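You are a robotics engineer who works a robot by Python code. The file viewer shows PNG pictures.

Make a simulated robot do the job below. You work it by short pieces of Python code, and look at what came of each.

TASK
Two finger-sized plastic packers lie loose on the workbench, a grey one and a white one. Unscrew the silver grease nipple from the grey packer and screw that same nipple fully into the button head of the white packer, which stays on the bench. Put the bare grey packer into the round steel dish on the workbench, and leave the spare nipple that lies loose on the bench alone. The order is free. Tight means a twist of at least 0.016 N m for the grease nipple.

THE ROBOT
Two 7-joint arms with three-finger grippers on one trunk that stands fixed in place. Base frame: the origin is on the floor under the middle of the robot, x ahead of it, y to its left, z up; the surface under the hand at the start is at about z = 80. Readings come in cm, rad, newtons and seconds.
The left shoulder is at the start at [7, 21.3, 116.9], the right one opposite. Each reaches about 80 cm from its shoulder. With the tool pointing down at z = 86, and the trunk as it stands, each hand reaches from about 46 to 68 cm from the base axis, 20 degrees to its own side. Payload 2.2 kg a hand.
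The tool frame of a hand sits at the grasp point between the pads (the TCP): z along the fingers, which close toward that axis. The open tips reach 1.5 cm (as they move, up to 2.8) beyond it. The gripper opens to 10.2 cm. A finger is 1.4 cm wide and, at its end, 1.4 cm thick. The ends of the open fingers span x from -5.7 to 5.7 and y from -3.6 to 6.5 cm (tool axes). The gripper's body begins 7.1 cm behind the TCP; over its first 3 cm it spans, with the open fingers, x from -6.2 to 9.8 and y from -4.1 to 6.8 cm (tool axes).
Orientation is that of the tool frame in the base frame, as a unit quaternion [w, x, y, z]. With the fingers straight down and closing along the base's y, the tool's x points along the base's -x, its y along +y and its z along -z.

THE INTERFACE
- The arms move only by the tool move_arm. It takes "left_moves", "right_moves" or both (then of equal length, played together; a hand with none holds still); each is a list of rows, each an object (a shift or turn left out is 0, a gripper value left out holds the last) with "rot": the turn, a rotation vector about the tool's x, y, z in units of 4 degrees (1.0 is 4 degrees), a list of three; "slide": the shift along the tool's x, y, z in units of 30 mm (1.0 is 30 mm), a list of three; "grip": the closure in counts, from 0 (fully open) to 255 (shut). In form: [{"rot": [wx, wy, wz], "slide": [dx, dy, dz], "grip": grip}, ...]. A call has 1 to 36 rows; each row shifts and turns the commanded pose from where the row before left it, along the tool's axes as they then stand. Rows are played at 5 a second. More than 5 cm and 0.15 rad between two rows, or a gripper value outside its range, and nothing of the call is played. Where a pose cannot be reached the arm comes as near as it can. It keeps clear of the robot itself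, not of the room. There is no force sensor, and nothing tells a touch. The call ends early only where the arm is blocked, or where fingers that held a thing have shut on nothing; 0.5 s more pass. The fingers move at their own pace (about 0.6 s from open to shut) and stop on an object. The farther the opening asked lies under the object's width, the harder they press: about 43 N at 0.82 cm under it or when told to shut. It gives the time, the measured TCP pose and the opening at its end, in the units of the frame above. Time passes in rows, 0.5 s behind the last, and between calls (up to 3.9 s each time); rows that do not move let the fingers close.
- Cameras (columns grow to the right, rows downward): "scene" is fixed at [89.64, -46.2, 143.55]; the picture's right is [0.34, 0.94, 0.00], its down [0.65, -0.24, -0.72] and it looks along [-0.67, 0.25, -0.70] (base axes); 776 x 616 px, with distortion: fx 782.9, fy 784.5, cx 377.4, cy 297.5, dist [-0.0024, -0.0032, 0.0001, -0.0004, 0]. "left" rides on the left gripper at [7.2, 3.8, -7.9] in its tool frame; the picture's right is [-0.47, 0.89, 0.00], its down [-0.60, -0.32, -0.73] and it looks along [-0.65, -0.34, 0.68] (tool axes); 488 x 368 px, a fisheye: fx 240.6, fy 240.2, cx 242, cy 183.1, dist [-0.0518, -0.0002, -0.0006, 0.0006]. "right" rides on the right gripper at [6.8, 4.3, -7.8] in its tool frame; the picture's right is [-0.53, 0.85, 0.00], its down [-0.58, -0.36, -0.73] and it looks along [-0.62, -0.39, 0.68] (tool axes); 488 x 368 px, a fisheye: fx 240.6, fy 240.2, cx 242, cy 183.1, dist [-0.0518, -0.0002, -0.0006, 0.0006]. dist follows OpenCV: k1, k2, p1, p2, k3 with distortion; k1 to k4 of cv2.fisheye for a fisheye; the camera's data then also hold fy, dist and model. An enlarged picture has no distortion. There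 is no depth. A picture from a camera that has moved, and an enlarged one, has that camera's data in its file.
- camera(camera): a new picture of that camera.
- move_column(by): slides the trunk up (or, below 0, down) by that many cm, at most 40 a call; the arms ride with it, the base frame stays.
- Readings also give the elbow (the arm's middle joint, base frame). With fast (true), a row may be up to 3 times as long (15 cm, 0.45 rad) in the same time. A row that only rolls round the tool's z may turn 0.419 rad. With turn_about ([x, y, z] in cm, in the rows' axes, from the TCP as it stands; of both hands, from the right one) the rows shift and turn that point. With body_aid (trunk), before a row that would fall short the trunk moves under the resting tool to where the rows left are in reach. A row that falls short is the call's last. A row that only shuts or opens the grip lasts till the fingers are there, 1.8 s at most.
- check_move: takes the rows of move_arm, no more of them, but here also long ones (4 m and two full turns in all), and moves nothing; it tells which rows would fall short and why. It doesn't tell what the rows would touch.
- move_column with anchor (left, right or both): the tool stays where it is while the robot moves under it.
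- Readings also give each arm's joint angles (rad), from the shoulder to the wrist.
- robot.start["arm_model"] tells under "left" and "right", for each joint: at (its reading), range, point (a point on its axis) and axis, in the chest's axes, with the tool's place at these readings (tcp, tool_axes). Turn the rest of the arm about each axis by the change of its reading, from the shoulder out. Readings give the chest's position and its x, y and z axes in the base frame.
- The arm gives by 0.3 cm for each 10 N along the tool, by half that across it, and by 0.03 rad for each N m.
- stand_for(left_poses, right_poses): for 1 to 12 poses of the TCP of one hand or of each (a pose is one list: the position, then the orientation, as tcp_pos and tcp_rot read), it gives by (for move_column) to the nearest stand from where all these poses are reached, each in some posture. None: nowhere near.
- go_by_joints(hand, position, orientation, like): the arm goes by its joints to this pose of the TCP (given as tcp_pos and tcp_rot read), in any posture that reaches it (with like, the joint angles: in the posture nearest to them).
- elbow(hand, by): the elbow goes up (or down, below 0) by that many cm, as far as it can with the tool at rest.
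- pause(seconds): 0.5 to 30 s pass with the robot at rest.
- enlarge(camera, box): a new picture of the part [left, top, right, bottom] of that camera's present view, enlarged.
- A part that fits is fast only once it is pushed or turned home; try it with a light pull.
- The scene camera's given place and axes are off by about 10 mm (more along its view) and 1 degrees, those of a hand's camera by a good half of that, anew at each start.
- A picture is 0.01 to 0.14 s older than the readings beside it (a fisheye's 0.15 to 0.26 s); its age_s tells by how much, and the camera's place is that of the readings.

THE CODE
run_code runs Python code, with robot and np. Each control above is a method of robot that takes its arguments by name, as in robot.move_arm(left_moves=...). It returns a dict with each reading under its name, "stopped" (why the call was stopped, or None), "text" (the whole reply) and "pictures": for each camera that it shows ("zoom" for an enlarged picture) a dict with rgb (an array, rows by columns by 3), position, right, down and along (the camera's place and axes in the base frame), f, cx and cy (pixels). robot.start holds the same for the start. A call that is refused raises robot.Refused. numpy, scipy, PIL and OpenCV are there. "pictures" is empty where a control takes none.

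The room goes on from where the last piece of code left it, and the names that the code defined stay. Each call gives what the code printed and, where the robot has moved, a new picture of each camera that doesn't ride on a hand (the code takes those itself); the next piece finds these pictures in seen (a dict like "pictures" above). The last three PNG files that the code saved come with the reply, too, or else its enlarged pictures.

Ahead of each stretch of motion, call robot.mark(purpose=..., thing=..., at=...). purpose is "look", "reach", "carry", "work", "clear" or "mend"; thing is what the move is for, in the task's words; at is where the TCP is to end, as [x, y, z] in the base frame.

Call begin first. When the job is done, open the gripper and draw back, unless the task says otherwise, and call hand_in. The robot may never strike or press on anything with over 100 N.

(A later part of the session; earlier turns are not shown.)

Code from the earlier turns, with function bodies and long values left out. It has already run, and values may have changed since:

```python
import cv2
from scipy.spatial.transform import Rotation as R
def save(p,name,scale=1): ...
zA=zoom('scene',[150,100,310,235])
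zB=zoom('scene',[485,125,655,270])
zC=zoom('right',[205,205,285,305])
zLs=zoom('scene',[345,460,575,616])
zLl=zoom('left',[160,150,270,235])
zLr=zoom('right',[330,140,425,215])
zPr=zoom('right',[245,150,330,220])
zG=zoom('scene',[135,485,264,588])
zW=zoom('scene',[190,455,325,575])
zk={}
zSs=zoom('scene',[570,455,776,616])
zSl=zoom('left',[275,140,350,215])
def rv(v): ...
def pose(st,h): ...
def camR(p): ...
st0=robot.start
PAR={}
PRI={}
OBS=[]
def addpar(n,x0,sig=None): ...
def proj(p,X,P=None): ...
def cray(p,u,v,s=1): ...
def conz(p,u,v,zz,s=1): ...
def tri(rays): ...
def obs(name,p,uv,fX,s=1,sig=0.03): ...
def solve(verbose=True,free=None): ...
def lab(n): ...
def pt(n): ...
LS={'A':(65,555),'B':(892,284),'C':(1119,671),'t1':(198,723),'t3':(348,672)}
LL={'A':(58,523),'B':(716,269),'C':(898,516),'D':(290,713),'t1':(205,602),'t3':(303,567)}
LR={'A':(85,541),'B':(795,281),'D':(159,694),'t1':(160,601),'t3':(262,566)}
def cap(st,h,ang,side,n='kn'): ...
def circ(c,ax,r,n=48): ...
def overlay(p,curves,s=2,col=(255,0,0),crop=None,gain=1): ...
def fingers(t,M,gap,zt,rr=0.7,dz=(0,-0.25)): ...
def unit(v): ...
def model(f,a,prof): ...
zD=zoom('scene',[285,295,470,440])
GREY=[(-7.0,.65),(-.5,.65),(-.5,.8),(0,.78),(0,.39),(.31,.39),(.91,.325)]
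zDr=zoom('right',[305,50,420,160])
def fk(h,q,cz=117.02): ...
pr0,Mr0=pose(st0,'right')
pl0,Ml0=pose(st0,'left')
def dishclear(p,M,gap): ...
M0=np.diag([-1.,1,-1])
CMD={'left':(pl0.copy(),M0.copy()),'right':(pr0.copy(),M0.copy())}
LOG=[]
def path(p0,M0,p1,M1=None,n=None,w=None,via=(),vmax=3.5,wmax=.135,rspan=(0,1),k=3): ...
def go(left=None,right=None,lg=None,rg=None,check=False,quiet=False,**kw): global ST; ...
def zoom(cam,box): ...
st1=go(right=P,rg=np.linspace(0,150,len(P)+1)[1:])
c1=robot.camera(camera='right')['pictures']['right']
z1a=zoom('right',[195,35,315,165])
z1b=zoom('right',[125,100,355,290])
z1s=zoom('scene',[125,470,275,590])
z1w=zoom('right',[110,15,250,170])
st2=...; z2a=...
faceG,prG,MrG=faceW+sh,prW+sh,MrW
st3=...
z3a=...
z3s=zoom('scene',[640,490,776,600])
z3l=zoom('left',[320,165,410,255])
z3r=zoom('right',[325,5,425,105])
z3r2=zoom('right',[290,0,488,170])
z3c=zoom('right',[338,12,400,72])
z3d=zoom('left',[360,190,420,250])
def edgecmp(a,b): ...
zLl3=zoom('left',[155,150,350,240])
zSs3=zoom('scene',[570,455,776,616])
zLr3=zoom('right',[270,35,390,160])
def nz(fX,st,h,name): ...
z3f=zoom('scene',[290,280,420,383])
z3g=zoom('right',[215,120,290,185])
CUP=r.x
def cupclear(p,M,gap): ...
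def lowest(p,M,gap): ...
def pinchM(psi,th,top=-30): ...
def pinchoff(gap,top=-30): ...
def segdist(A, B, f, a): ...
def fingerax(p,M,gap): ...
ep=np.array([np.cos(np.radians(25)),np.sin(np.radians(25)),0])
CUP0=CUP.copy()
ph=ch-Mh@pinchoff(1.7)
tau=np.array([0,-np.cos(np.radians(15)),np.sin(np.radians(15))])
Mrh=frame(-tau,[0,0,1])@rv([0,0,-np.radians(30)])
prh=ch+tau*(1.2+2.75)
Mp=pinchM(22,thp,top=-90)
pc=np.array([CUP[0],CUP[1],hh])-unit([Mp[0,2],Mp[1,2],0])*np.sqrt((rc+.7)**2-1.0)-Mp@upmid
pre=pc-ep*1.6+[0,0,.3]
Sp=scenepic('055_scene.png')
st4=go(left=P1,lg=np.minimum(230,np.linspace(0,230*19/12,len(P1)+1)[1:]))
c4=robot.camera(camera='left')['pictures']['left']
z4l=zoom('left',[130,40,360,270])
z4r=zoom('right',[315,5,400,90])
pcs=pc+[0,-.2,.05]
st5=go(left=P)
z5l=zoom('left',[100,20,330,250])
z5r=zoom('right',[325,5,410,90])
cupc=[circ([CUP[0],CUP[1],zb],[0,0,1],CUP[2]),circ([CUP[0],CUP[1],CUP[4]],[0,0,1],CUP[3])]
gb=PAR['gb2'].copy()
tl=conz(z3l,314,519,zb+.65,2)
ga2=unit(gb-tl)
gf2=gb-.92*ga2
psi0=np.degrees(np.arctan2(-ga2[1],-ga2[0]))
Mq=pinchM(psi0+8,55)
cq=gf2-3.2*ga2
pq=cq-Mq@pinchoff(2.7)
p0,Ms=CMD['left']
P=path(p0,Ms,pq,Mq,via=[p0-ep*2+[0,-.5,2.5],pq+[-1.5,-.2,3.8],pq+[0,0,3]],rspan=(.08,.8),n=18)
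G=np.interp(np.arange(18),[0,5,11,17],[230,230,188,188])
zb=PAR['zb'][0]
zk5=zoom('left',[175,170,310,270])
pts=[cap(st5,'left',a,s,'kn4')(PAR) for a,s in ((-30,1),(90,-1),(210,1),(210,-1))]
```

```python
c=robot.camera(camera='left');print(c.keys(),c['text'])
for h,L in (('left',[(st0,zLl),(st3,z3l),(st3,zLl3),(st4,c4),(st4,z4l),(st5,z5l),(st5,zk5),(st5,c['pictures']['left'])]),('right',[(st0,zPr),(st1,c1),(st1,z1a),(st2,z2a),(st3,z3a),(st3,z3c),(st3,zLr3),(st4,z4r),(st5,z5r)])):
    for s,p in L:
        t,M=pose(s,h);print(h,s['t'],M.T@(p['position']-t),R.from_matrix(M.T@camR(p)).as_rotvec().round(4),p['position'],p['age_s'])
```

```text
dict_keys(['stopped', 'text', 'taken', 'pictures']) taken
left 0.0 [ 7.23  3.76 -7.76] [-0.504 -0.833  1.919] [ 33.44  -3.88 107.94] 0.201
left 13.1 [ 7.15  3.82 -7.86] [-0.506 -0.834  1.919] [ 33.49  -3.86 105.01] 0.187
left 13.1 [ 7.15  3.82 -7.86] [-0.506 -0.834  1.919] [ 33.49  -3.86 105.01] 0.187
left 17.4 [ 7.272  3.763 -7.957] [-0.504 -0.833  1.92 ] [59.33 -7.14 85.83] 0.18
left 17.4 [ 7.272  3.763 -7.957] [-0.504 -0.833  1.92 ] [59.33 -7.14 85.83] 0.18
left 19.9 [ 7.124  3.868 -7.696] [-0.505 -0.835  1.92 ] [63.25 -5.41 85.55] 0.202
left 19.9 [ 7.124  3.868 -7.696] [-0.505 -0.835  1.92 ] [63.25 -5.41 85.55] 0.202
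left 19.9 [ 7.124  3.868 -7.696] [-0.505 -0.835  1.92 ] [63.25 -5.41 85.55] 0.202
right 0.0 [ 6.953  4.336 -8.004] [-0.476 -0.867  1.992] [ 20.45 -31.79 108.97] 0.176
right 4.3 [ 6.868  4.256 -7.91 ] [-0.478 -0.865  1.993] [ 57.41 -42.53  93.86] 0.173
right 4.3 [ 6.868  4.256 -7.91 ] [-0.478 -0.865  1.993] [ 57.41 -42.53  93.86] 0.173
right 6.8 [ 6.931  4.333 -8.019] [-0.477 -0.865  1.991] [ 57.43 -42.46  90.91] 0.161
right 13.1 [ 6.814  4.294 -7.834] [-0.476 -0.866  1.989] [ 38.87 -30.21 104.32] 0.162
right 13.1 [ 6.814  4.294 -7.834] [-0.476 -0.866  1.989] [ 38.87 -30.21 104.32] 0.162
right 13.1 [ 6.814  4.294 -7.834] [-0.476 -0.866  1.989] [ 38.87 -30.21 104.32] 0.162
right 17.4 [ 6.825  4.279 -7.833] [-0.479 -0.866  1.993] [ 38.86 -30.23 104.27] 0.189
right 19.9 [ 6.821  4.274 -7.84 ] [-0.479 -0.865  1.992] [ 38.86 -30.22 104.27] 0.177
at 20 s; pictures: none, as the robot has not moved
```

```python
MNT={'left':(np.array([7.18,3.80,-7.86]),rv([-0.505,-0.8338,1.9195])),'right':(np.array([6.83,4.29,-7.85]),rv([-0.4775,-0.8657,1.9917]))}
def tool_from_pic(p,h=None):
    h=h or p['cam'];M=R.from_matrix(camR(p)@MNT[h][1].T).as_matrix();return p['position']-M@MNT[h][0],M
cm={round(l[0]['t'],1):l[1] for l in LOG};cm[0.0]={'left':(pl0,M0),'right':(pr0,M0)};cm[13.1]={'left':cm[8.6]['left'],'right':(prG,MrG)}
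for h,L in (('left',[(st0,zLl),(st3,z3l),(st4,z4l),(st5,z5l)]),('right',[(st0,zPr),(st1,z1a),(st2,z2a),(st3,z3a),(st4,z4r),(st5,z5r)])):
    for s,p in L:
        c0=cm[round(s['t'],1)][h];t,M=tool_from_pic(p);tf=fk(h,s[h+'_joint angles'],s['chest position'][2])[0]
        print(h,s['t'],'read',pose(s,h)[0]-c0[0],'cam',t-c0[0],'fk',tf-c0[0],'rot',R.from_matrix(M@c0[1].T).as_rotvec(),s['chest position'])
```

```text
left 0.0 read [0. 0. 0.] cam [-0.054 -0.036 -0.105] fk [-0.068 -0.024  0.084] rot [0.    0.001 0.   ] [0.01, 0.01, 117.02]
left 13.1 read [-0.03 -0.04  0.02] cam [ 0.008 -0.014  0.025] fk [-0.089 -0.024  0.004] rot [ 0.    -0.001  0.001] [0.0, -0.05, 113.89]
left 17.4 read [ 0.003  0.115 -0.095] cam [ 0.003  0.004 -0.009] fk [-0.113  0.035 -0.167] rot [0.002 0.003 0.001] [-0.06, 0.07, 113.81]
left 19.9 read [-0.069  0.007  0.105] cam [-0.012  0.091 -0.042] fk [-0.067  0.043 -0.155] rot [0.003 0.005 0.   ] [-0.06, 0.08, 113.83]
right 0.0 read [0. 0. 0.] cam [-0.131  0.031  0.155] fk [-0.058 -0.031  0.093] rot [-0.001 -0.002 -0.003] [0.01, 0.01, 117.02]
right 4.3 read [-0.128 -0.121  0.03 ] cam [-0.13  -0.071  0.082] fk [-0.1   -0.02   0.119] rot [-0.    -0.001 -0.003] [0.02, 0.01, 117.03]
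right 6.8 read [-0.198 -0.081  0.02 ] cam [-0.105 -0.018  0.187] fk [-0.154 -0.074  0.058] rot [-0.001 -0.001 -0.002] [-0.01, 0.04, 113.85]
right 13.1 read [-0.069  0.014  0.125] cam [-0.05   0.017  0.113] fk [-0.044  0.006  0.142] rot [-0.    -0.003 -0.001] [0.0, -0.05, 113.89]
right 17.4 read [-0.079 -0.006  0.075] cam [-0.067 -0.003  0.059] fk [-0.029  0.027 -0.098] rot [ 0.    -0.003 -0.001] [-0.06, 0.07, 113.81]
right 19.9 read [-0.079  0.014  0.075] cam [-0.067  0.008  0.06 ] fk [-0.026  0.014 -0.092] rot [ 0.    -0.003 -0.001] [-0.06, 0.08, 113.83]
at 20 s; pictures: none, as the robot has not moved
```

```python
OBS.clear()
for k in ('nl3','nr3','nl4','nl5','dummy'): PAR.pop(k,None);PRI.pop(k,None)
STOP={}
def stop(name,*pics):
    if name not in STOP: STOP[name]=tool_from_pic(pics[0]);addpar(name,np.zeros(6),[.05,.05,.05,.001,.001,.001])
    for p in pics: p['stop']=name
def tp(name,P=None):
    P=P or PAR;t,M=STOP[name];c=P[name];return t+c[:3],cv2.Rodrigues(c[3:].copy())[0]@M
def campose(p,P=None):
    P=P or PAR;c=P[p['cam']]
    if 'stop' in p:
        t,T=tp(p['stop'],P);o=t+T@MNT[p['cam']][0];M=T@MNT[p['cam']][1]
    else: o,M=p['position'],camR(p)
    return o+M@c[:3],M@cv2.Rodrigues(c[3:].copy())[0]
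def cap(sn,ang,side,n='kn'):
    a=np.radians(ang);er=np.array([np.cos(a),np.sin(a),0]);et=np.array([-np.sin(a),np.cos(a),0])
    def f(P):
        t,M=tp(sn,P);return t+M@(P[n][0]*er+side*P['kn'][1]*et+np.array([0,0,P[n][-1]]))
    return f
stop('l0',zLl,zSl,zk['l0'],zk['l1'],zk['l2']);stop('r0',zC,zLr,zPr,zk['r0'],zk['r1'],zk['r2'],zDr);stop('r1',z1a,z1b,z1w);stop('r2',z2a)
stop('l3',z3l,z3d,zLl3);stop('r3',z3a,z3r,z3r2,z3c,zLr3,z3g);stop('l4',z4l);stop('l5',z5l,zk5)
for p,D,s in ((zLs,LS,1.5),(zLl,LL,2),(zLr,LR,2),(zLl3,{'A':(62,831),'B':(625,628),'C':(778,825),'D':(262,981)},3),(zLr3,{'B':(100,642),'C':(308,758)},2)):
    for n,uv in D.items(): obs('lab'+n+p['cam'],p,uv,lab('L'+n),s)
for n,a,b in (('s1',(129,52),(881-776,87)),('s2',(691,593),(1168-776,397)),('s3',(236,228),(933-776,225))): obs(n,zSs,a,pt(n),1,.05); obs(n,zSl,b,pt(n),1,.05)
for n,a,b,c in (('u1',(161,37),(1062,484),(205,278)),('u2',(703,587),(1387,870),(579,470)),('u3',(261,213),(1114,655),(331,401))): obs(n,zSs3,a,pt(n),1,.05); obs(n,zLl3,b,pt(n),3,.05); obs(n,zLr3,c,pt(n),2,.05)
for n,p,uv,s,sg in [('spball',zW,(899,839),1.5,.03),('spball',zPr,(797,606),2,.03),('gball',zG,(629,824),1.5,.02),('gball',zPr,(356,742),2,.03),('gball',z1a,(609,238),2,.02),
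  ('whole',z1w,(667,268),2,.03),('whole',zG,(1060,648),1.5,.02),('whole',z2a,(208,183),2,.02),('e8',z1w,(604,437),2,.03),('e8',zG,(1029,457.5),1.5,.03),('e8',zPr,(551,652),2,.04),('e8',z2a,(127,377),2,.03),
  ('gb2',z3l,(425,333),2,.03),('gb2',z3s,(769,291),1,.03),('gb2',z3c,(172,714),2,.03),('gb2',z4l,(591,529),3,.02),('gb2',z5l,(1045,776),3,.02),
  ('dc',z3a,(29,528),2,.03),('dc',zD,(384,367),1,.08),('dc',zDr,(165,290),1,.08),('hb',zLr3,(833,730),2,.05),('hb',z3l,(216,805),2,.05)]: obs(n,p,uv,pt(n),s,sg)
for p,uv,sn,a,sd,n,s,sg in [(zk['l0'],(262,252),'l0',-30,1,'kn',1,.015),(zk['l1'],(209,254),'l0',90,-1,'kn',1,.015),(zk['r0'],(266,242),'r0',-30,1,'kn',1,.015),(zk['r1'],(202,251),'r0',90,-1,'kn',1,.015),
  (zk['l2'],(254,570),'l0',210,1,'kn',1.5,.04),(zk['l2'],(443,574),'l0',210,-1,'kn',1.5,.04),(zk['r2'],(283,564),'r0',210,1,'kn',1.5,.04),(zk['r2'],(467,561),'r0',210,-1,'kn',1.5,.04),
  (zA,(86,91),'r0',-30,-1,'kn',1,.04),(zA,(659,157),'r0',90,1,'kn',1,.04),(zA,(259,378),'r0',210,-1,'kn',1,.04),(zB,(89,101),'l0',-30,-1,'kn',1,.04),(zB,(659,163),'l0',90,1,'kn',1,.04),(zB,(329,380),'l0',210,1,'kn',1,.05),
  (z1b,(307,648),'r1',-30,1,'kn1',3,.015),(z1b,(1156,626),'r1',90,-1,'kn1',3,.015),(z1b,(671,1079),'r1',210,1,'kn1',3,.04),(z1b,(855,1076),'r1',210,-1,'kn1',3,.04),(z1s,(461,525),'r1',90,-1,'kn1',2,.03),
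  (z3a,(295,886),'r3',-30,1,'kn3',2,.02),(z3a,(574,877),'r3',90,-1,'kn3',2,.02),(z3f,(386,740),'r3',210,-1,'kn3',2,.03),(z3f,(609,472),'r3',90,1,'kn3',2,.03),
  (zk5,(372,494),'l5',-30,1,'kn4',3,.015),(zk5,(1097,517),'l5',90,-1,'kn4',3,.015),(zk5,(511,1000),'l5',210,1,'kn4',3,.04),(zk5,(896,1012),'l5',210,-1,'kn4',3,.04)]: obs('k'+sn+p['cam'],p,uv,cap(sn,a,sd,n),s,sg)
OBS.append(('ballh',lambda P: np.array([(P['gb2'][2]-P['gball'][2])/.02,(P['kn3'][1]-P['kn4'][1])/.01]),.02))
solve(False);zb=PAR['zb'][0];print({k:PAR[k] for k in ['zb','gb2','gball','spball','whole','kn','kn1','kn3','kn4','scene','left','right']+list(STOP)})
print([(n,(f(PAR)*s).round(3)) for n,f,s in OBS if np.abs(f(PAR)).max()>1.7])
gb=PAR['gb2'].copy();tl=conz(z3l,314,519,zb+.65,2);ga2=unit(gb-tl);gf2=gb-.92*ga2;psi0=np.degrees(np.arctan2(-ga2[1],-ga2[0]));print(gf2,ga2,psi0)
Mq=pinchM(psi0+8,55);cq=gf2-3.2*ga2;cq[2]=zb+1.2;pq=cq-Mq@pinchoff(2.7)
P=path(p0,Ms,pq,Mq,via=[p0-ep*2.6+[0,-.8,2.2],pq+[-2.2,-.6,3.5],pq+[0,0,2.6]],rspan=(.08,.8),n=17)
G=np.interp(np.arange(17),[0,5,11,16],[230,230,188,188])
print([(min(cupclear(p,M,.04*(255-g)).values()),round(float(min(segdist(*v,gf2+ga2*1,ga2)[0] for v in fingerax(p,M,.04*(255-g)).values())),2)) for (p,M),g in zip(P,G)])
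```

```text
code7:49: RuntimeWarning: invalid value encountered in sqrt
  PAR.update(un(r.x)); sd=np.sqrt(np.diag(np.linalg.pinv(r.jac.T@r.jac)))
{'zb': array([80.141]), 'gb2': array([68.723,  1.968, 80.962]), 'gball': array([ 55.158, -45.794,  80.961]), 'spball': array([ 56.418, -38.048,  80.471]), 'whole': array([ 54.915, -41.608,  81.198]), 'kn': array([ 6.473,  0.87 , -3.536]), 'kn1': array([ 3.541, -2.29 ]), 'kn3': array([ 1.98, -2.32]), 'kn4': array([ 1.935, -2.326]), 'scene': array([ 1.69 , -0.187,  1.018,  0.014,  0.013, -0.015]), 'left': array([ 0.077, -0.317,  0.259, -0.004, -0.009, -0.005]), 'right': array([ 0.06 , -0.238,  0.029,  0.001, -0.002,  0.007]), 'l0': array([ 0.017,  0.012,  0.111,  0.   , -0.   ,  0.   ]), 'r0': array([ 0.016, -0.018, -0.15 , -0.   ,  0.001, -0.   ]), 'r1': array([-0.001,  0.017,  0.014,  0.   , -0.   ,  0.   ]), 'r2': array([ 0.014, -0.016, -0.008, -0.   ,  0.   , -0.   ]), 'l3': array([-0.027, -0.009, -0.   , -0.   ,  0.   , -0.   ]), 'r3': array([ 0.023, -0.018,  0.014, -0.001, -0.   , -0.001]), 'l4': array([-0.003,  0.002, -0.002,  0.   ,  0.   ,  0.   ]), 'l5': array([-0.042,  0.024, -0.009,  0.   ,  0.   , -0.   ])}
[('kr1right', array([0.   , 0.037])), ('kr1right', array([ 0.03 , -0.071])), ('kr1right', array([-0.011, -0.081]))]
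[69.566  1.601 80.941] [-0.916  0.4    0.022] -23.553480118752606
[(0.07, 1.11), (0.33, 0.97), (0.62, 0.73), (0.88, 0.6), (1.01, 0.76), (1.05, 1.1), (0.96, 1.35), (0.85, 1.56), (0.75, 1.7), (0.68, 1.76), (0.66, 1.75), (0.67, 1.55), (0.71, 1.17), (0.66, 0.87), (0.61, 0.64), (0.62, 0.52), (0.64, 0.46)]
at 20 s; pictures: none, as the robot has not moved
```

```python
robot.mark(purpose='mend',thing='grey packer (pick it up again)',at=[float(x) for x in pq-[0,0,.5]])
st6=go(left=P,lg=G)
z6l=zoom('left',[150,70,330,250]);z6s=zoom('scene',[646,513,776,616]);stop('l6',z6l)
print(STOP['l6'][0]-CMD['left'][0])
GREY=[(-6.88,.65),(-.5,.65),(-.5,.8),(0,.78),(0,.39),(.31,.39),(.92,.31)]
fl=fingers(*tp('l6'),st6['left_finger_gap']+.18,2.75,dz=(-.2,))
save(overlay(z6l,model(gf2,ga2,GREY)+fl,3,gain=1.5),'a.png');save(overlay(z6s,model(gf2,ga2,GREY)+fl,2,gain=1.5),'b.png')
```

```text
left [71.47  0.72 83.3 ] err [ 0.055  0.096 -0.081] rot err [0.004 0.001 0.001] gap 2.51 q [1.187, 0.183, -1.534, 1.018, -2.723, 0.661, 0.569]
right [ 44.52 -29.57  94.58] err [-0.069  0.004  0.075] rot err [-0.001 -0.002 -0.   ] gap 0.88 q [0.663, 1.377, -0.707, 1.742, 2.196, -1.178, 0.642]
t 23.6 stopped None chest [-0.06, 0.07, 113.83]
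[0.144 0.341 0.005]
at 24 s; pictures: scene, a.png, b.png
```

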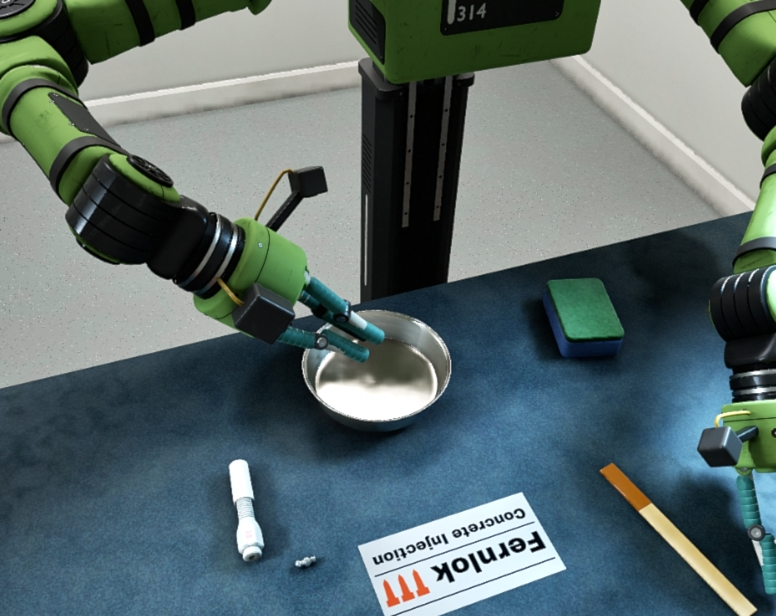

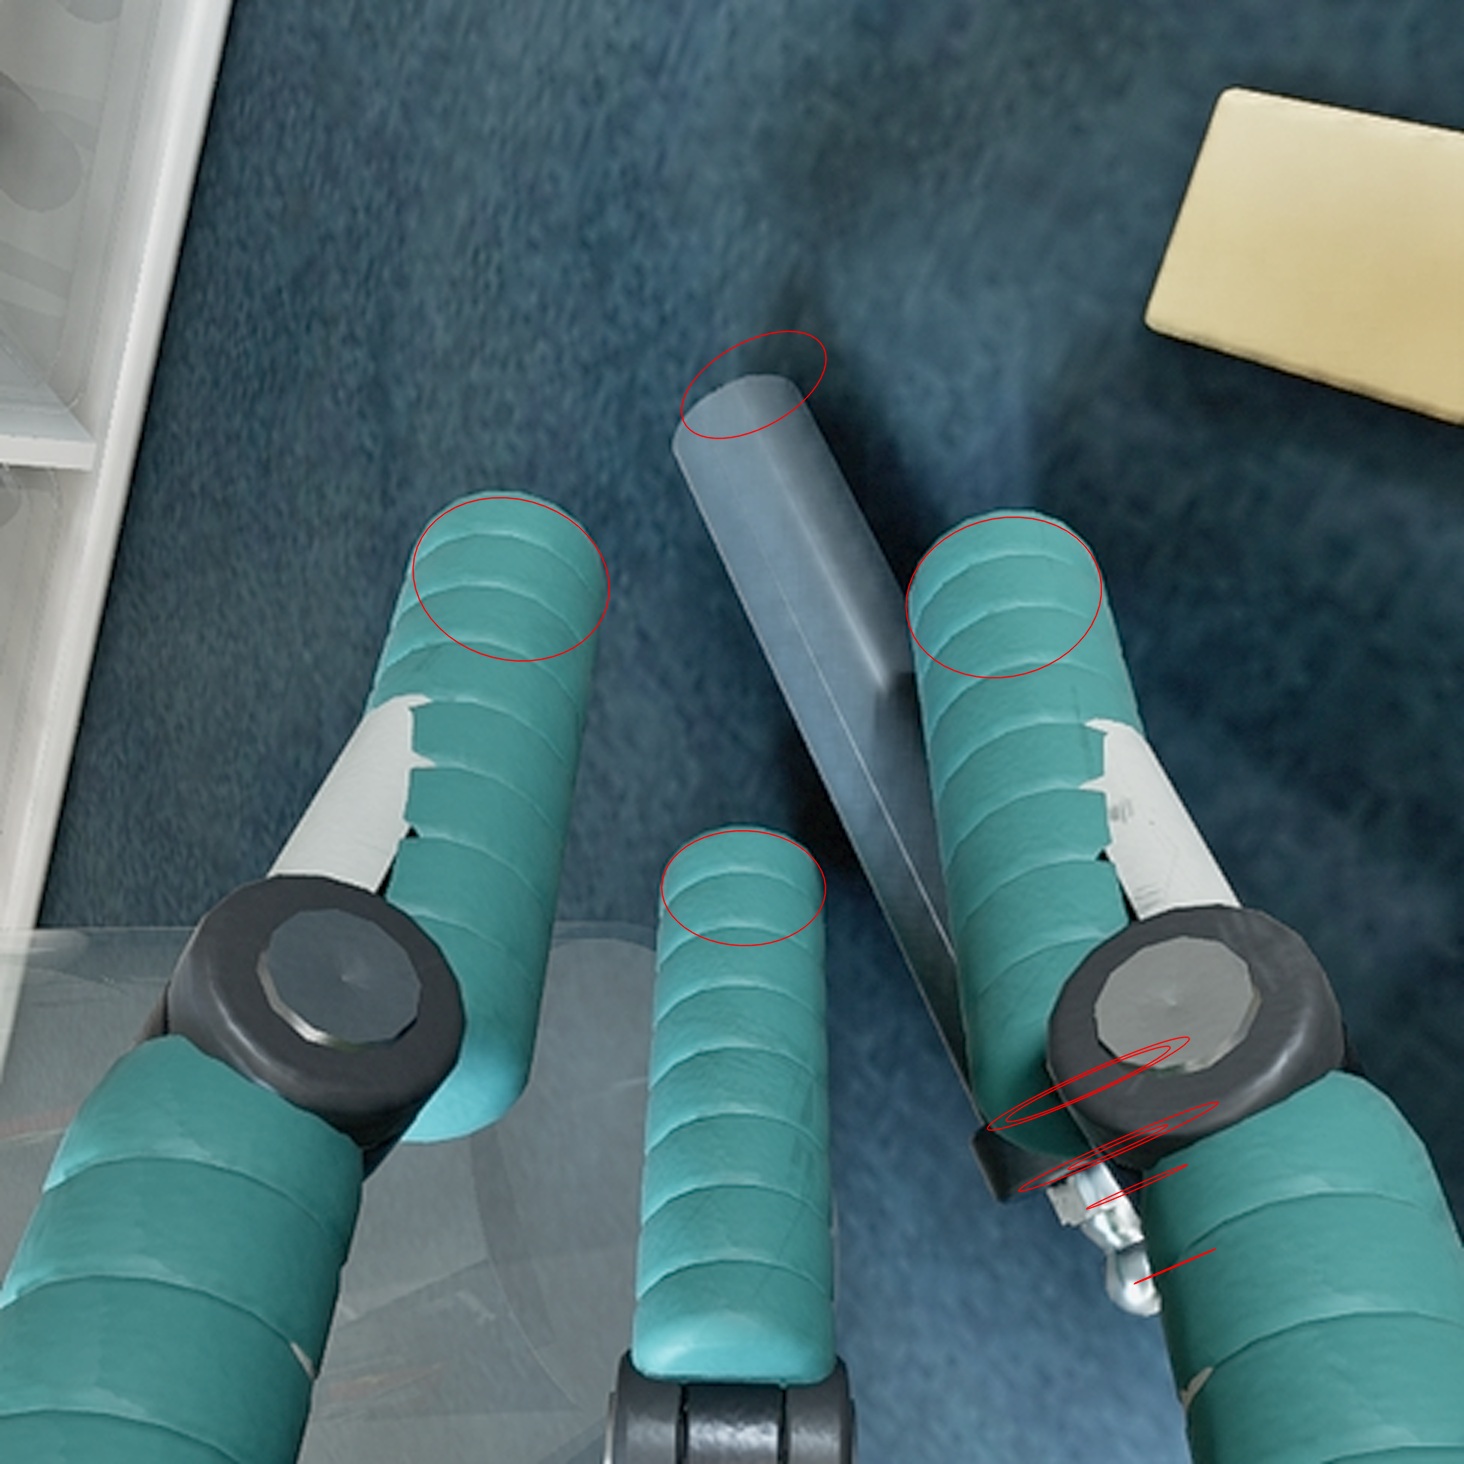

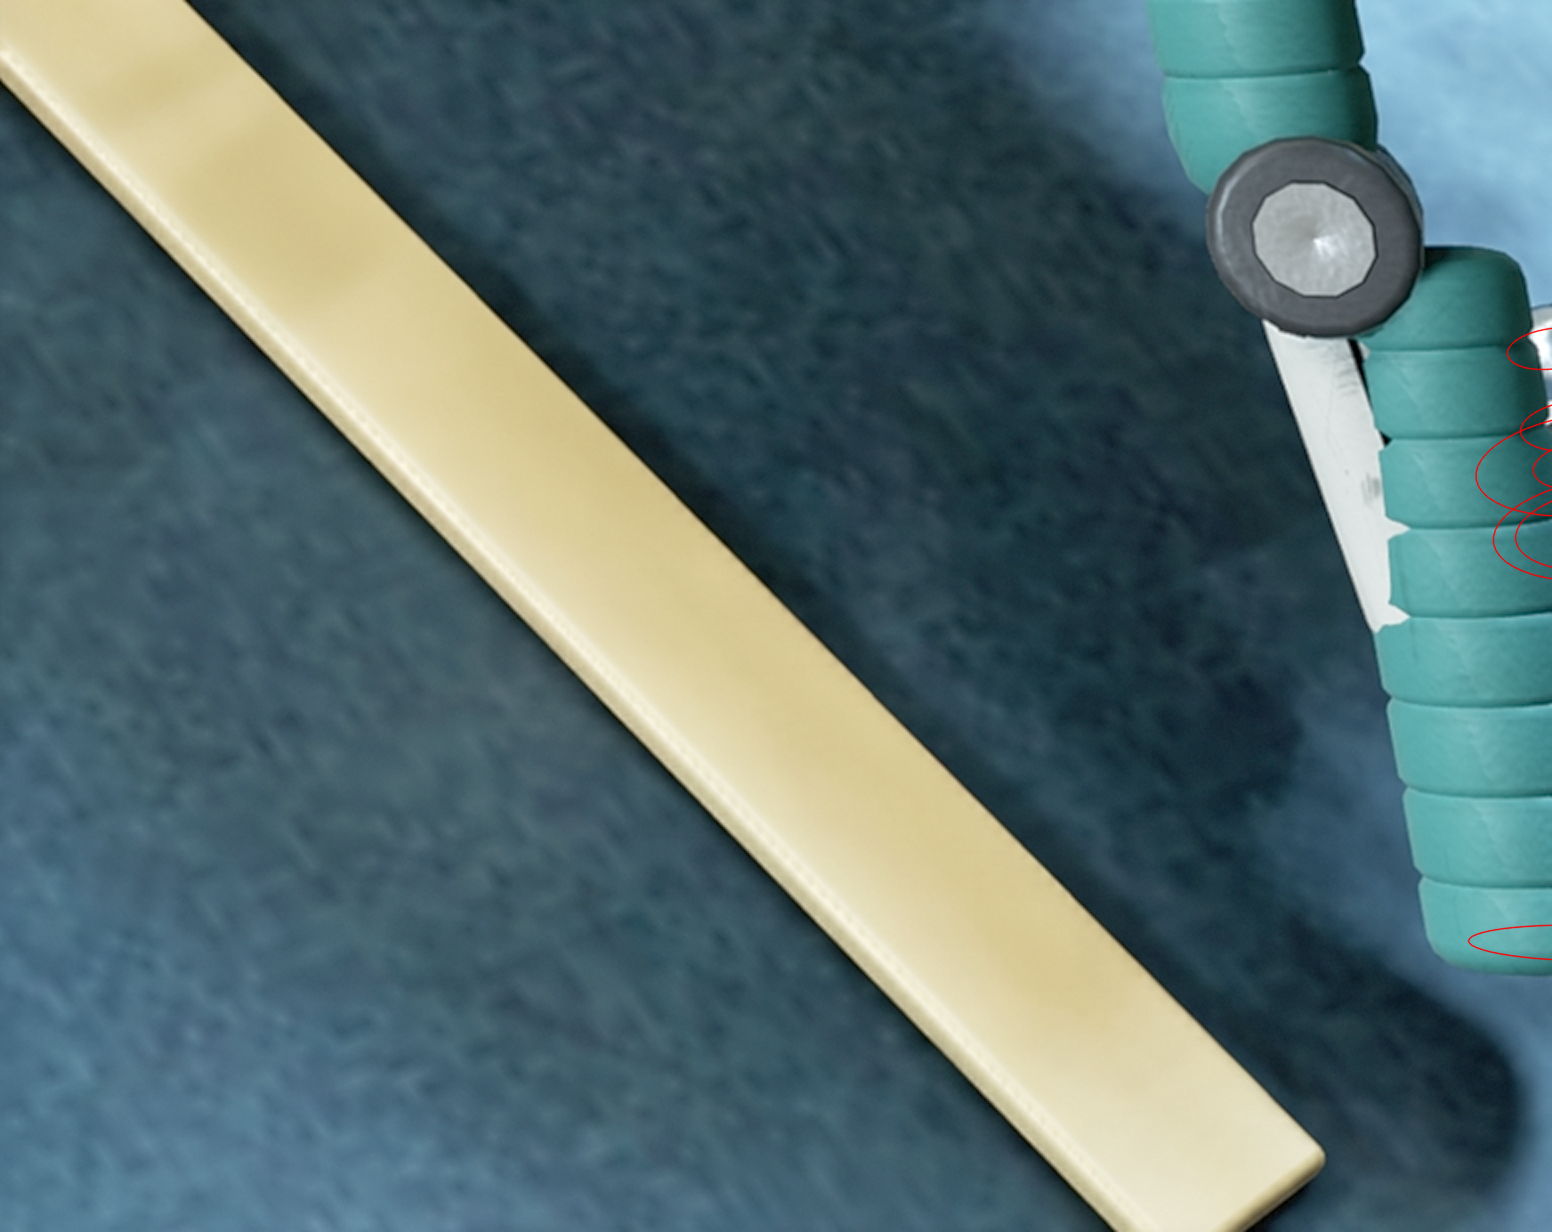

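```python
OFF={'left':np.array([-.02,0,.01]),'right':np.array([-.07,-.02,.05])}
def fuse(name,st,h,cmd=None):
    cmd=cmd or CMD;tc,M=STOP[name];STOP[name]=(.45*pose(st,h)[0]+.15*tc+.4*(cmd[h][0]+OFF[h]),M);PAR[name][:]=0
for n,s in (('l0',st0),('r0',st0),('r1',st1),('r2',st2),('l3',st3),('r3',st3),('l4',st4),('l5',st5)): fuse(n,s,'left' if n[0]=='l' else 'right',cm[round(s['t'],1)])
fuse('l6',st6,'left')
addpar('kn6',[2.77,-2.3],[.3,.3])
obs('u2',z6l,(1147,320),pt('u2'),3,.04);obs('gb2',z6l,(1147,1272),pt('gb2'),3,.04)
obs('k6',z6l,(345,975),cap('l6',-30,1,'kn6'),3,.015);obs('k6',z6l,(1173,1002),cap('l6',90,-1,'kn6'),3,.015);obs('k6s',z6s,(1315,240),cap('l6',90,-1,'kn6'),2,.02)
addpar('gt2',tl);obs('gt2',z6l,(742,425),pt('gt2'),3,.05);obs('gt2',z5l,(476,241),pt('gt2'),3,.05);obs('gt2',z3l,(314,519),pt('gt2'),2,.06)
solve(False);zb=PAR['zb'][0];print({k:PAR[k] for k in ['zb','gb2','gt2','u2','gball','spball','whole','kn','kn1','kn3','kn4','kn6','scene','left','right']+list(STOP)})
print([(n,(f(PAR)*s).round(3)) for n,f,s in OBS if np.abs(f(PAR)).max()>1.7])
gb=PAR['gb2'].copy();ga2=unit(gb-PAR['gt2']);gf2=gb-.92*ga2
t6,M6=tp('l6');print(t6-CMD['left'][0])
# finger tip length from the side view
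def onplane(p,u,v,s,X0,n):
    o,d=cray(p,u,v,s);return o+d*((X0-o)@n)/(d@n)
for uv in ((1510,975),(1420,900),(1460,247)): print((onplane(z6s,*uv,2,t6,M6[:,0])-t6)@M6)
F=fingerax(t6,M6,2.69);print({k:(v[0],segdist(*v,gf2,ga2)) for k,v in F.items()})
```

```text
{'zb': array([80.1]), 'gb2': array([68.761,  2.016, 80.922]), 'gt2': array([75.788, -1.012, 80.732]), 'u2': array([73.011, -3.348, 80.266]), 'gball': array([ 55.189, -45.803,  80.921]), 'spball': array([ 56.446, -38.053,  80.431]), 'whole': array([ 54.936, -41.616,  81.148]), 'kn': array([ 6.484,  0.871, -3.542]), 'kn1': array([ 3.548, -2.291]), 'kn3': array([ 1.983, -2.321]), 'kn4': array([ 1.938, -2.327]), 'kn6': array([ 2.787, -2.222]), 'scene': array([ 1.6  , -0.098,  0.97 ,  0.015,  0.015, -0.015]), 'left': array([ 0.072, -0.311,  0.239, -0.004, -0.009, -0.005]), 'right': array([ 0.058, -0.235,  0.01 ,  0.001, -0.002,  0.006]), 'l0': array([ 0.005, -0.017,  0.028,  0.   , -0.   ,  0.   ]), 'r0': array([-0.026, -0.009, -0.06 ,  0.   ,  0.001,  0.   ]), 'r1': array([-0.009,  0.002,  0.009,  0.   , -0.   ,  0.   ]), 'r2': array([ 0.029,  0.002, -0.008, -0.   , -0.   , -0.   ]), 'l3': array([-0.004,  0.002,  0.01 , -0.   ,  0.   , -0.   ]), 'r3': array([ 0.055, -0.017,  0.002, -0.001, -0.   , -0.002]), 'l4': array([ 0.013, -0.011,  0.005, -0.   , -0.   , -0.   ]), 'l5': array([-0.076,  0.011, -0.043,  0.   ,  0.   , -0.   ]), 'l6': array([ 0.004,  0.033,  0.053, -0.   ,  0.   , -0.   ])}
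[('kr1right', array([0.001, 0.035])), ('kr1right', array([ 0.03, -0.07])), ('kr1right', array([-0.013, -0.08 ]))]
[0.042 0.127 0.021]
[-0.     2.267  2.844]
[-0.     2.769  2.351]
[-0.     1.879 -2.078]
{-30: (array([74.238, -0.019, 83.877]), (np.float64(1.762910790221588), np.float64(4.840341462093328), array([0.061, 0.078, 0.995]), np.float64(0.0))), 90: (array([72.073, -1.247, 81.356]), (np.float64(0.4205415664043206), np.float64(3.401217481660936), array([-0.37 , -0.877,  0.306]), np.float64(0.0))), 210: (array([73.016,  2.167, 81.373]), (np.float64(0.5528389024812241), np.float64(2.915367814309025), array([0.386, 0.877, 0.287]), np.float64(0.0)))}
at 24 s; pictures: none, as the robot has not moved
```

```python
psi0=np.degrees(np.arctan2(-ga2[1],-ga2[0]));tt=unit([-ga2[0],-ga2[1],0]);nn=np.array([-tt[1],tt[0],0])
eL=t6-CMD['left'][0];eR=M6@CMD['left'][1].T
def pinchcmd(beta,h,gap,sp=3.15,th=55):
    M=pinchM(psi0+beta,th);c=gf2-sp*ga2;c[2]=zb+h;return c-M@pinchoff(gap)-eL,eR.T@M
P=[pinchcmd(7,1.15,2.5),pinchcmd(5,1.0,2.12),pinchcmd(3.5,.85,2.12),pinchcmd(3,.75,2.12),pinchcmd(3,.70,2.12)]
print([min(cupclear(p+eL,M,2.12).values()) for p,M in P])
st7=go(left=P,lg=202)
z7l=zoom('left',[150,70,330,250]);z7s=zoom('scene',[646,513,776,616]);stop('l7',z7l);STOP['l7']=(CMD['left'][0]+eL,STOP['l7'][1])
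fl=fingers(*tp('l7'),st7['left_finger_gap']+.18,2.78,dz=(-.2,))+[circ(cap('l7',90,-1,'kx')({**PAR,'kx':[st7['left_finger_gap']/2+1.53,-2.23]}),z7s['along'],.05),circ(PAR['u2'],[0,0,1],.05)]
save(overlay(z7l,model(gf2,ga2,GREY)+fl,2,gain=1.5),'a.png');save(overlay(z7s,model(gf2,ga2,GREY)+fl,2,gain=1.5,crop=[476,0,776,616]),'b.png')
```

```text
[0.69, 0.59, 0.5, 0.47, 0.48]
left [71.34  0.79 82.87] err [-0.001  0.099  0.185] rot err [ 0.001 -0.001  0.   ] gap 1.93 q [1.19, 0.211, -1.559, 1.011, -2.646, 0.557, 0.476]
right [ 44.55 -29.57  94.54] err [-0.039  0.004  0.035] rot err [-0.001 -0.005  0.001] gap 0.9 q [0.663, 1.377, -0.707, 1.742, 2.196, -1.178, 0.642]
t 24.9 stopped None chest [-0.0, -0.08, 113.85]
at 25 s; pictures: scene, a.png, b.png
```

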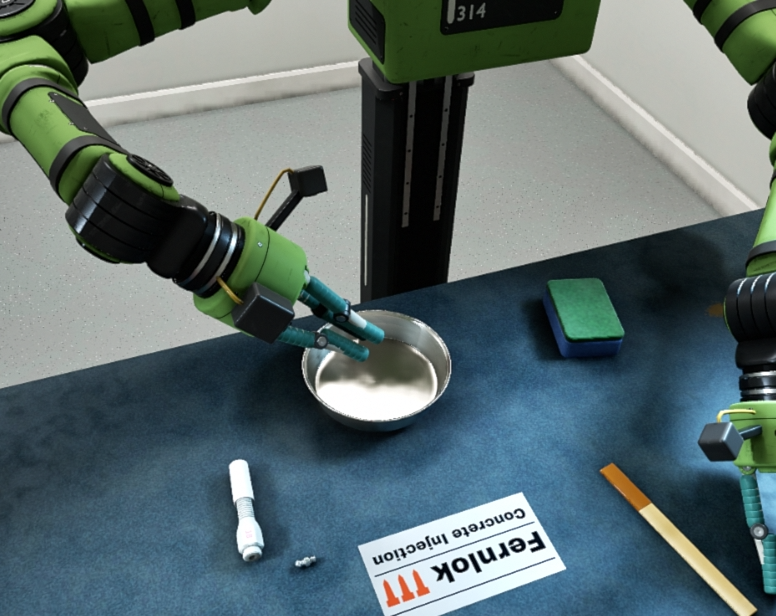

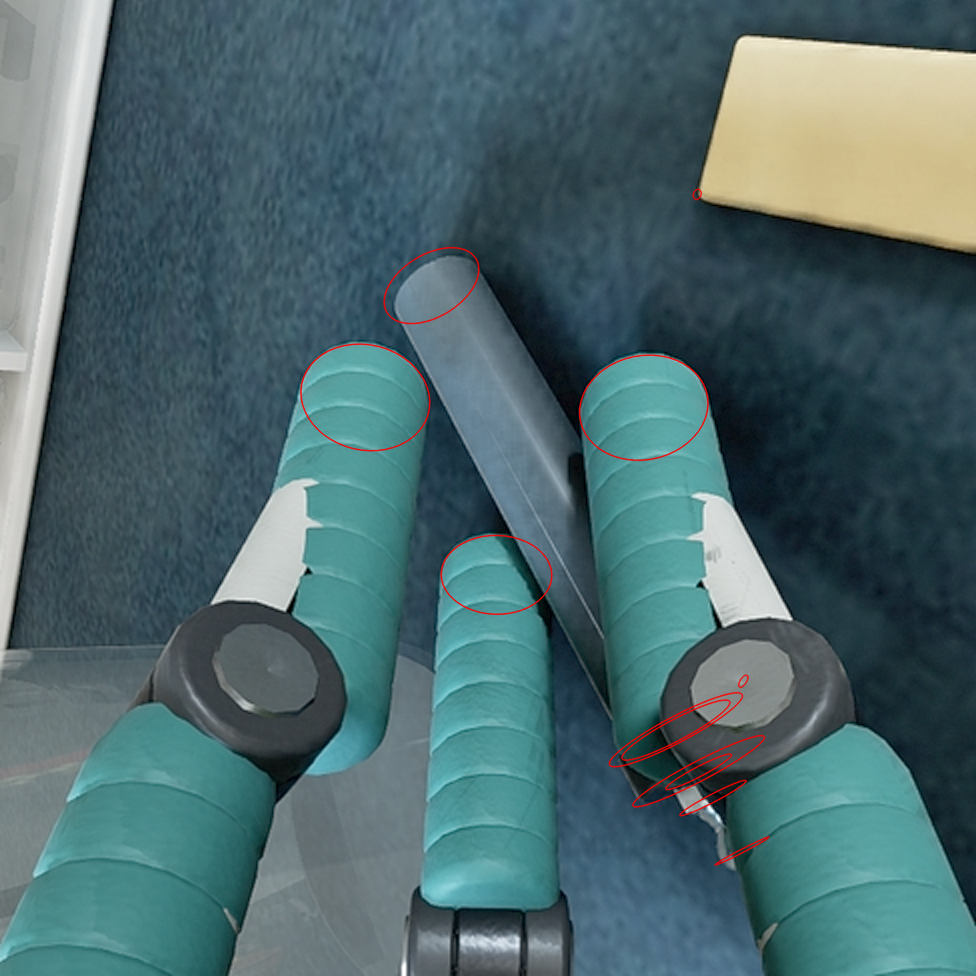

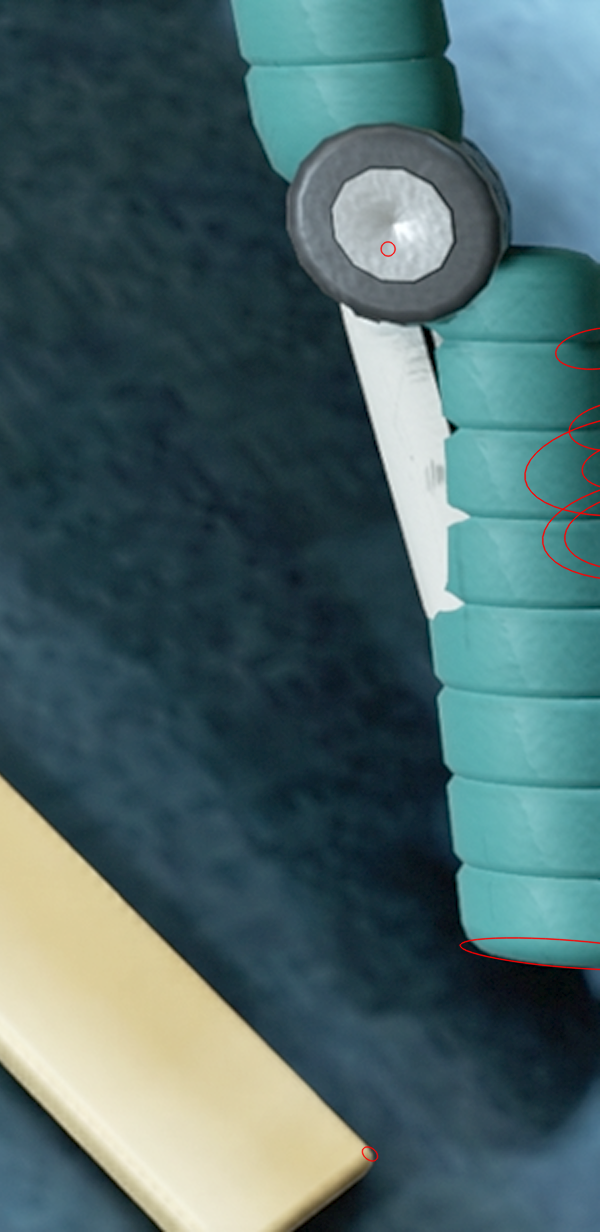

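```python
pp=pinchcmd(3,.88,1.66)
up=np.array([0,0,1.])
P=[pp,pp,pp,pp]+[(pp[0]+d,pp[1]) for d in (up*.15,up*.45-nn*.05,up*.8-nn*.2-tt*.2,up*1.1-nn*.5-tt*.5,up*1.2-nn*.7-tt*.8)]
st8=go(left=P,lg=[219]+[None]*8)
z8l=zoom('left',[150,70,330,250]);z8s=zoom('scene',[646,513,776,616]);stop('l8',z8l);fuse('l8',st8,'left');z8r=zoom('right',[325,25,390,90])
save(overlay(z8l,[],2,gain=1.5),'a.png');save(overlay(z8s,[],1,gain=1.5),'b.png');save(overlay(z8r,[],2,gain=1.5),'c.png')
```

```text
left [70.32  0.29 83.9 ] err [ 0.028 -0.089 -0.053] rot err [ 0.001 -0.001  0.   ] gap 1.34 q [1.192, 0.248, -1.543, 1.119, -2.679, 0.628, 0.51]
right [ 44.63 -29.61  94.42] err [ 0.041 -0.036 -0.085] rot err [-0.001 -0.005  0.001] gap 0.88 q [0.663, 1.377, -0.707, 1.742, 2.197, -1.178, 0.642]
t 27.6 stopped None chest [-0.06, 0.04, 113.97]
at 28 s; pictures: scene, a.png, b.png, c.png
```

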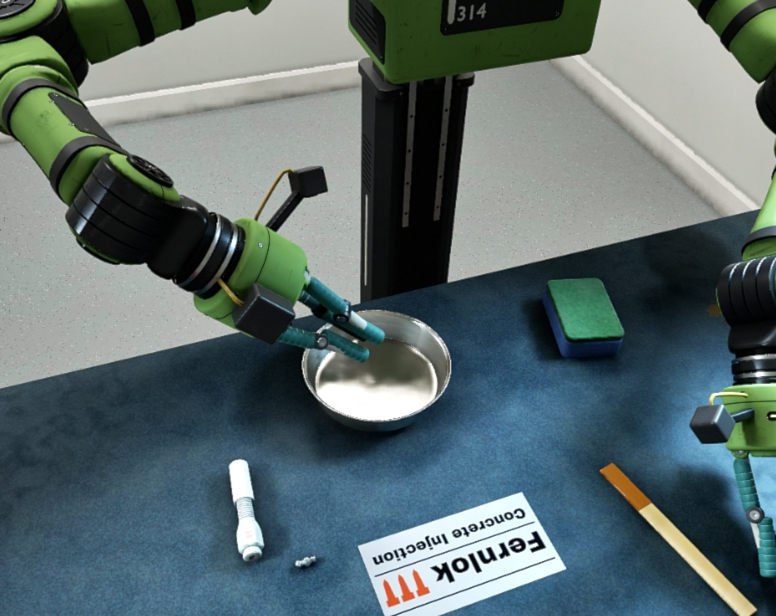

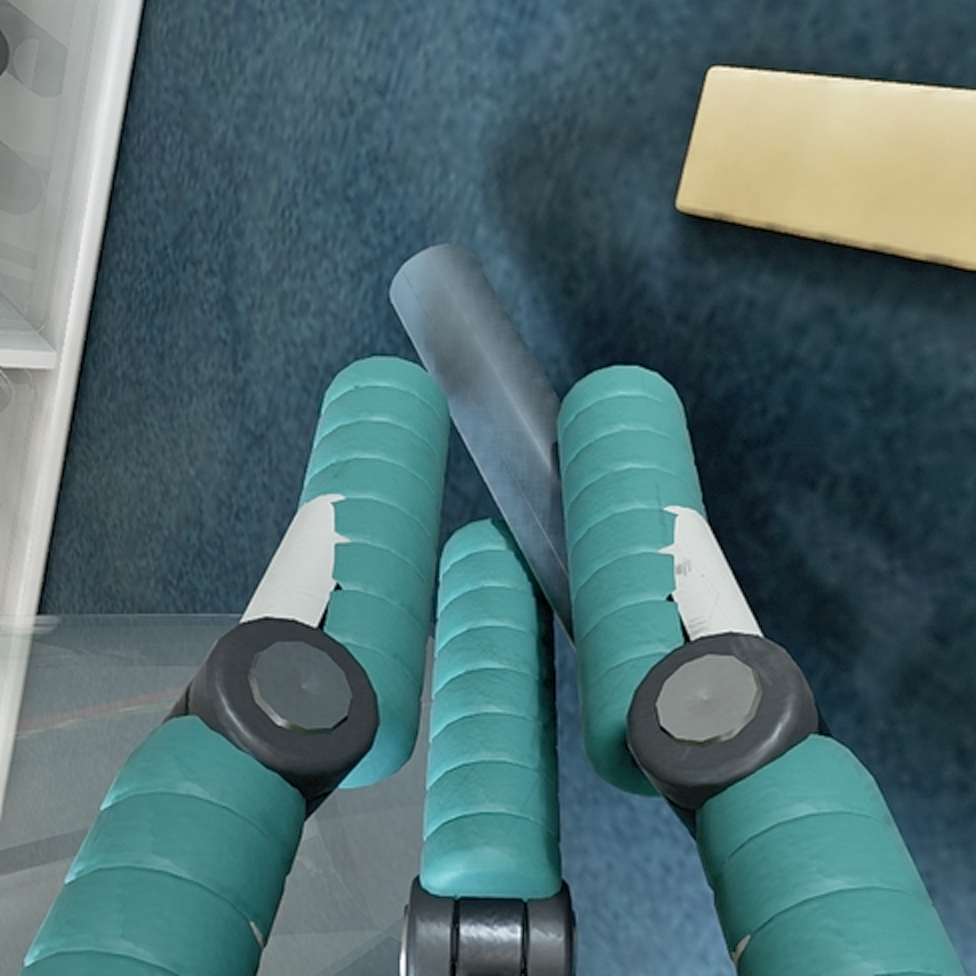

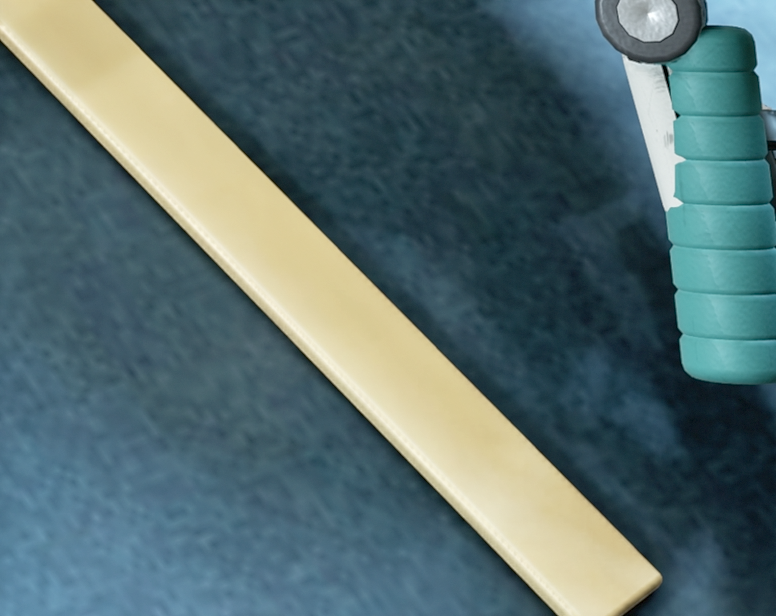

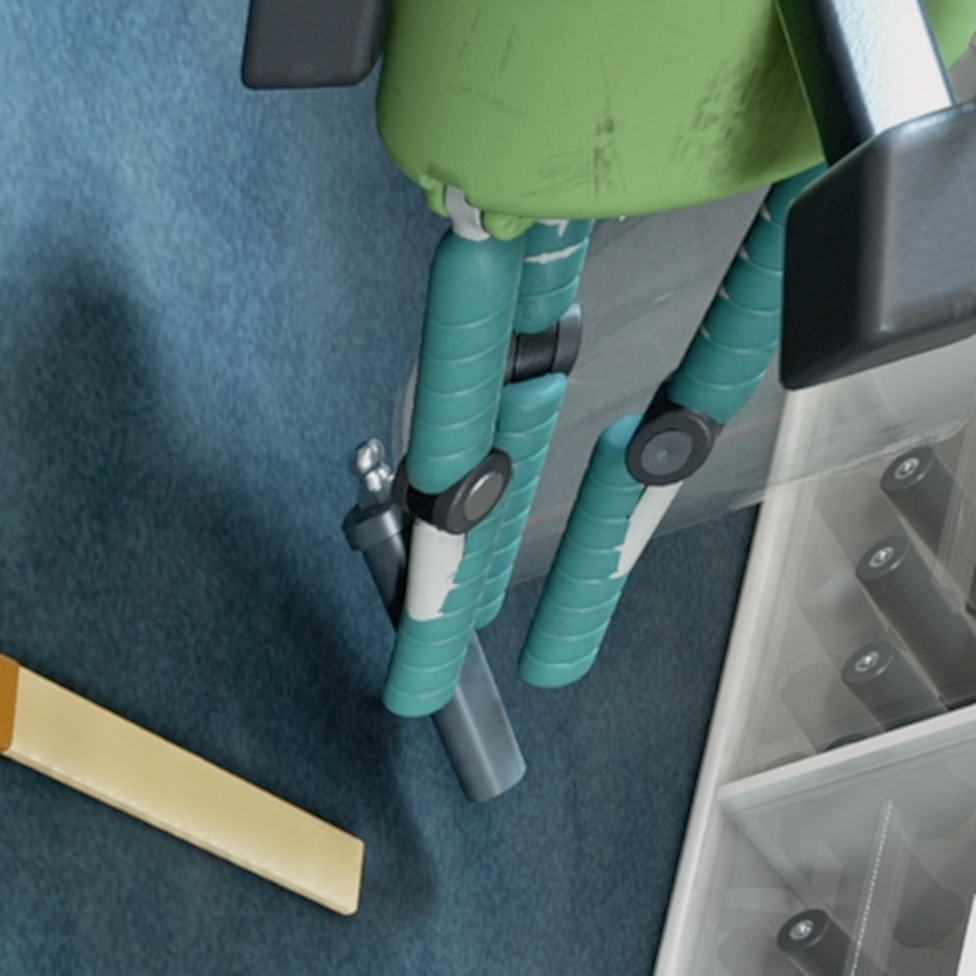

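```python
t8,M8=tp('l8');stop('r8',z8r);fuse('r8',st8,'right')
tl8,e=tri([cray(z8l,436,285,2),cray(z8r,497,779,2)]);pc8=t8+M8@pinchoff(1.52);print(tl8,e,pc8,tl8-pc8)
po=pinchoff(1.52)
def about(P,off): return [(c-M@off,M) for c,M in P]
c0=CMD['left'][0]+CMD['left'][1]@po
PL=about(path(c0,CMD['left'][1],np.array([56,-11,83.0]),pinchM(-50,58),via=[c0+[-5,-2.5,0]],n=14),po)
PR=path(*CMD['right'],prh+tau*5.5,Mrh,n=14)
print([min(cupclear(p,M,1.5).values()) for p,M in PL[:5]],min(min(lowest(p,M,1.5).values()) for p,M in PL),min(dishclear(p,M,3)[0] for p,M in PR))
ck=go(left=PL,right=PR,check=True);print(ck)
if ck.startswith('every'):
    robot.mark(purpose='mend',thing='grey packer (bring it back to the right hand)',at=[float(x) for x in ph])
    st9=go(left=PL,right=PR,rg=185)
    z9l=zoom('left',[150,70,330,250]);stop('l9',z9l);fuse('l9',st9,'left')
    def szoom(X,w=130):
        c=proj(Sp,X);h=w*616/776;x0=np.clip(c[0]-w/2,0,776-w);y0=np.clip(c[1]-h/2,0,616-h);return zoom('scene',[x0,y0,x0+w,y0+h])
    z9s=szoom(np.array([56,-11,83.]),150)
    save(edgecmp(z8l,z9l),'a.png',2);save(overlay(z9s,[],1.5,gain=1.4),'b.png')
```

```text
[75.015 -1.523 81.774] [0.042 0.042] [71.462 -0.073 82.176] [ 3.554 -1.45  -0.402]
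[1.87, 2.31, 3.04, 4.12, 5.31] 1.24 4.302090234409818
every row is in reach
left [ 55.15 -10.07  84.64] err [ 0.005 -0.089 -0.052] rot err [0.001 0.003 0.003] gap 1.34 q [1.168, 0.363, -1.644, 1.614, -2.719, 0.539, 0.4]
right [ 41.04 -31.62  91.53] err [0.04  0.008 0.084] rot err [ 0.003 -0.001 -0.003] gap 2.61 q [0.51, 1.251, -0.754, 1.346, 2.662, -1.503, 0.784]
t 30.9 stopped None chest [-0.07, 0.05, 114.02]
at 31 s; pictures: scene, a.png, b.png
```

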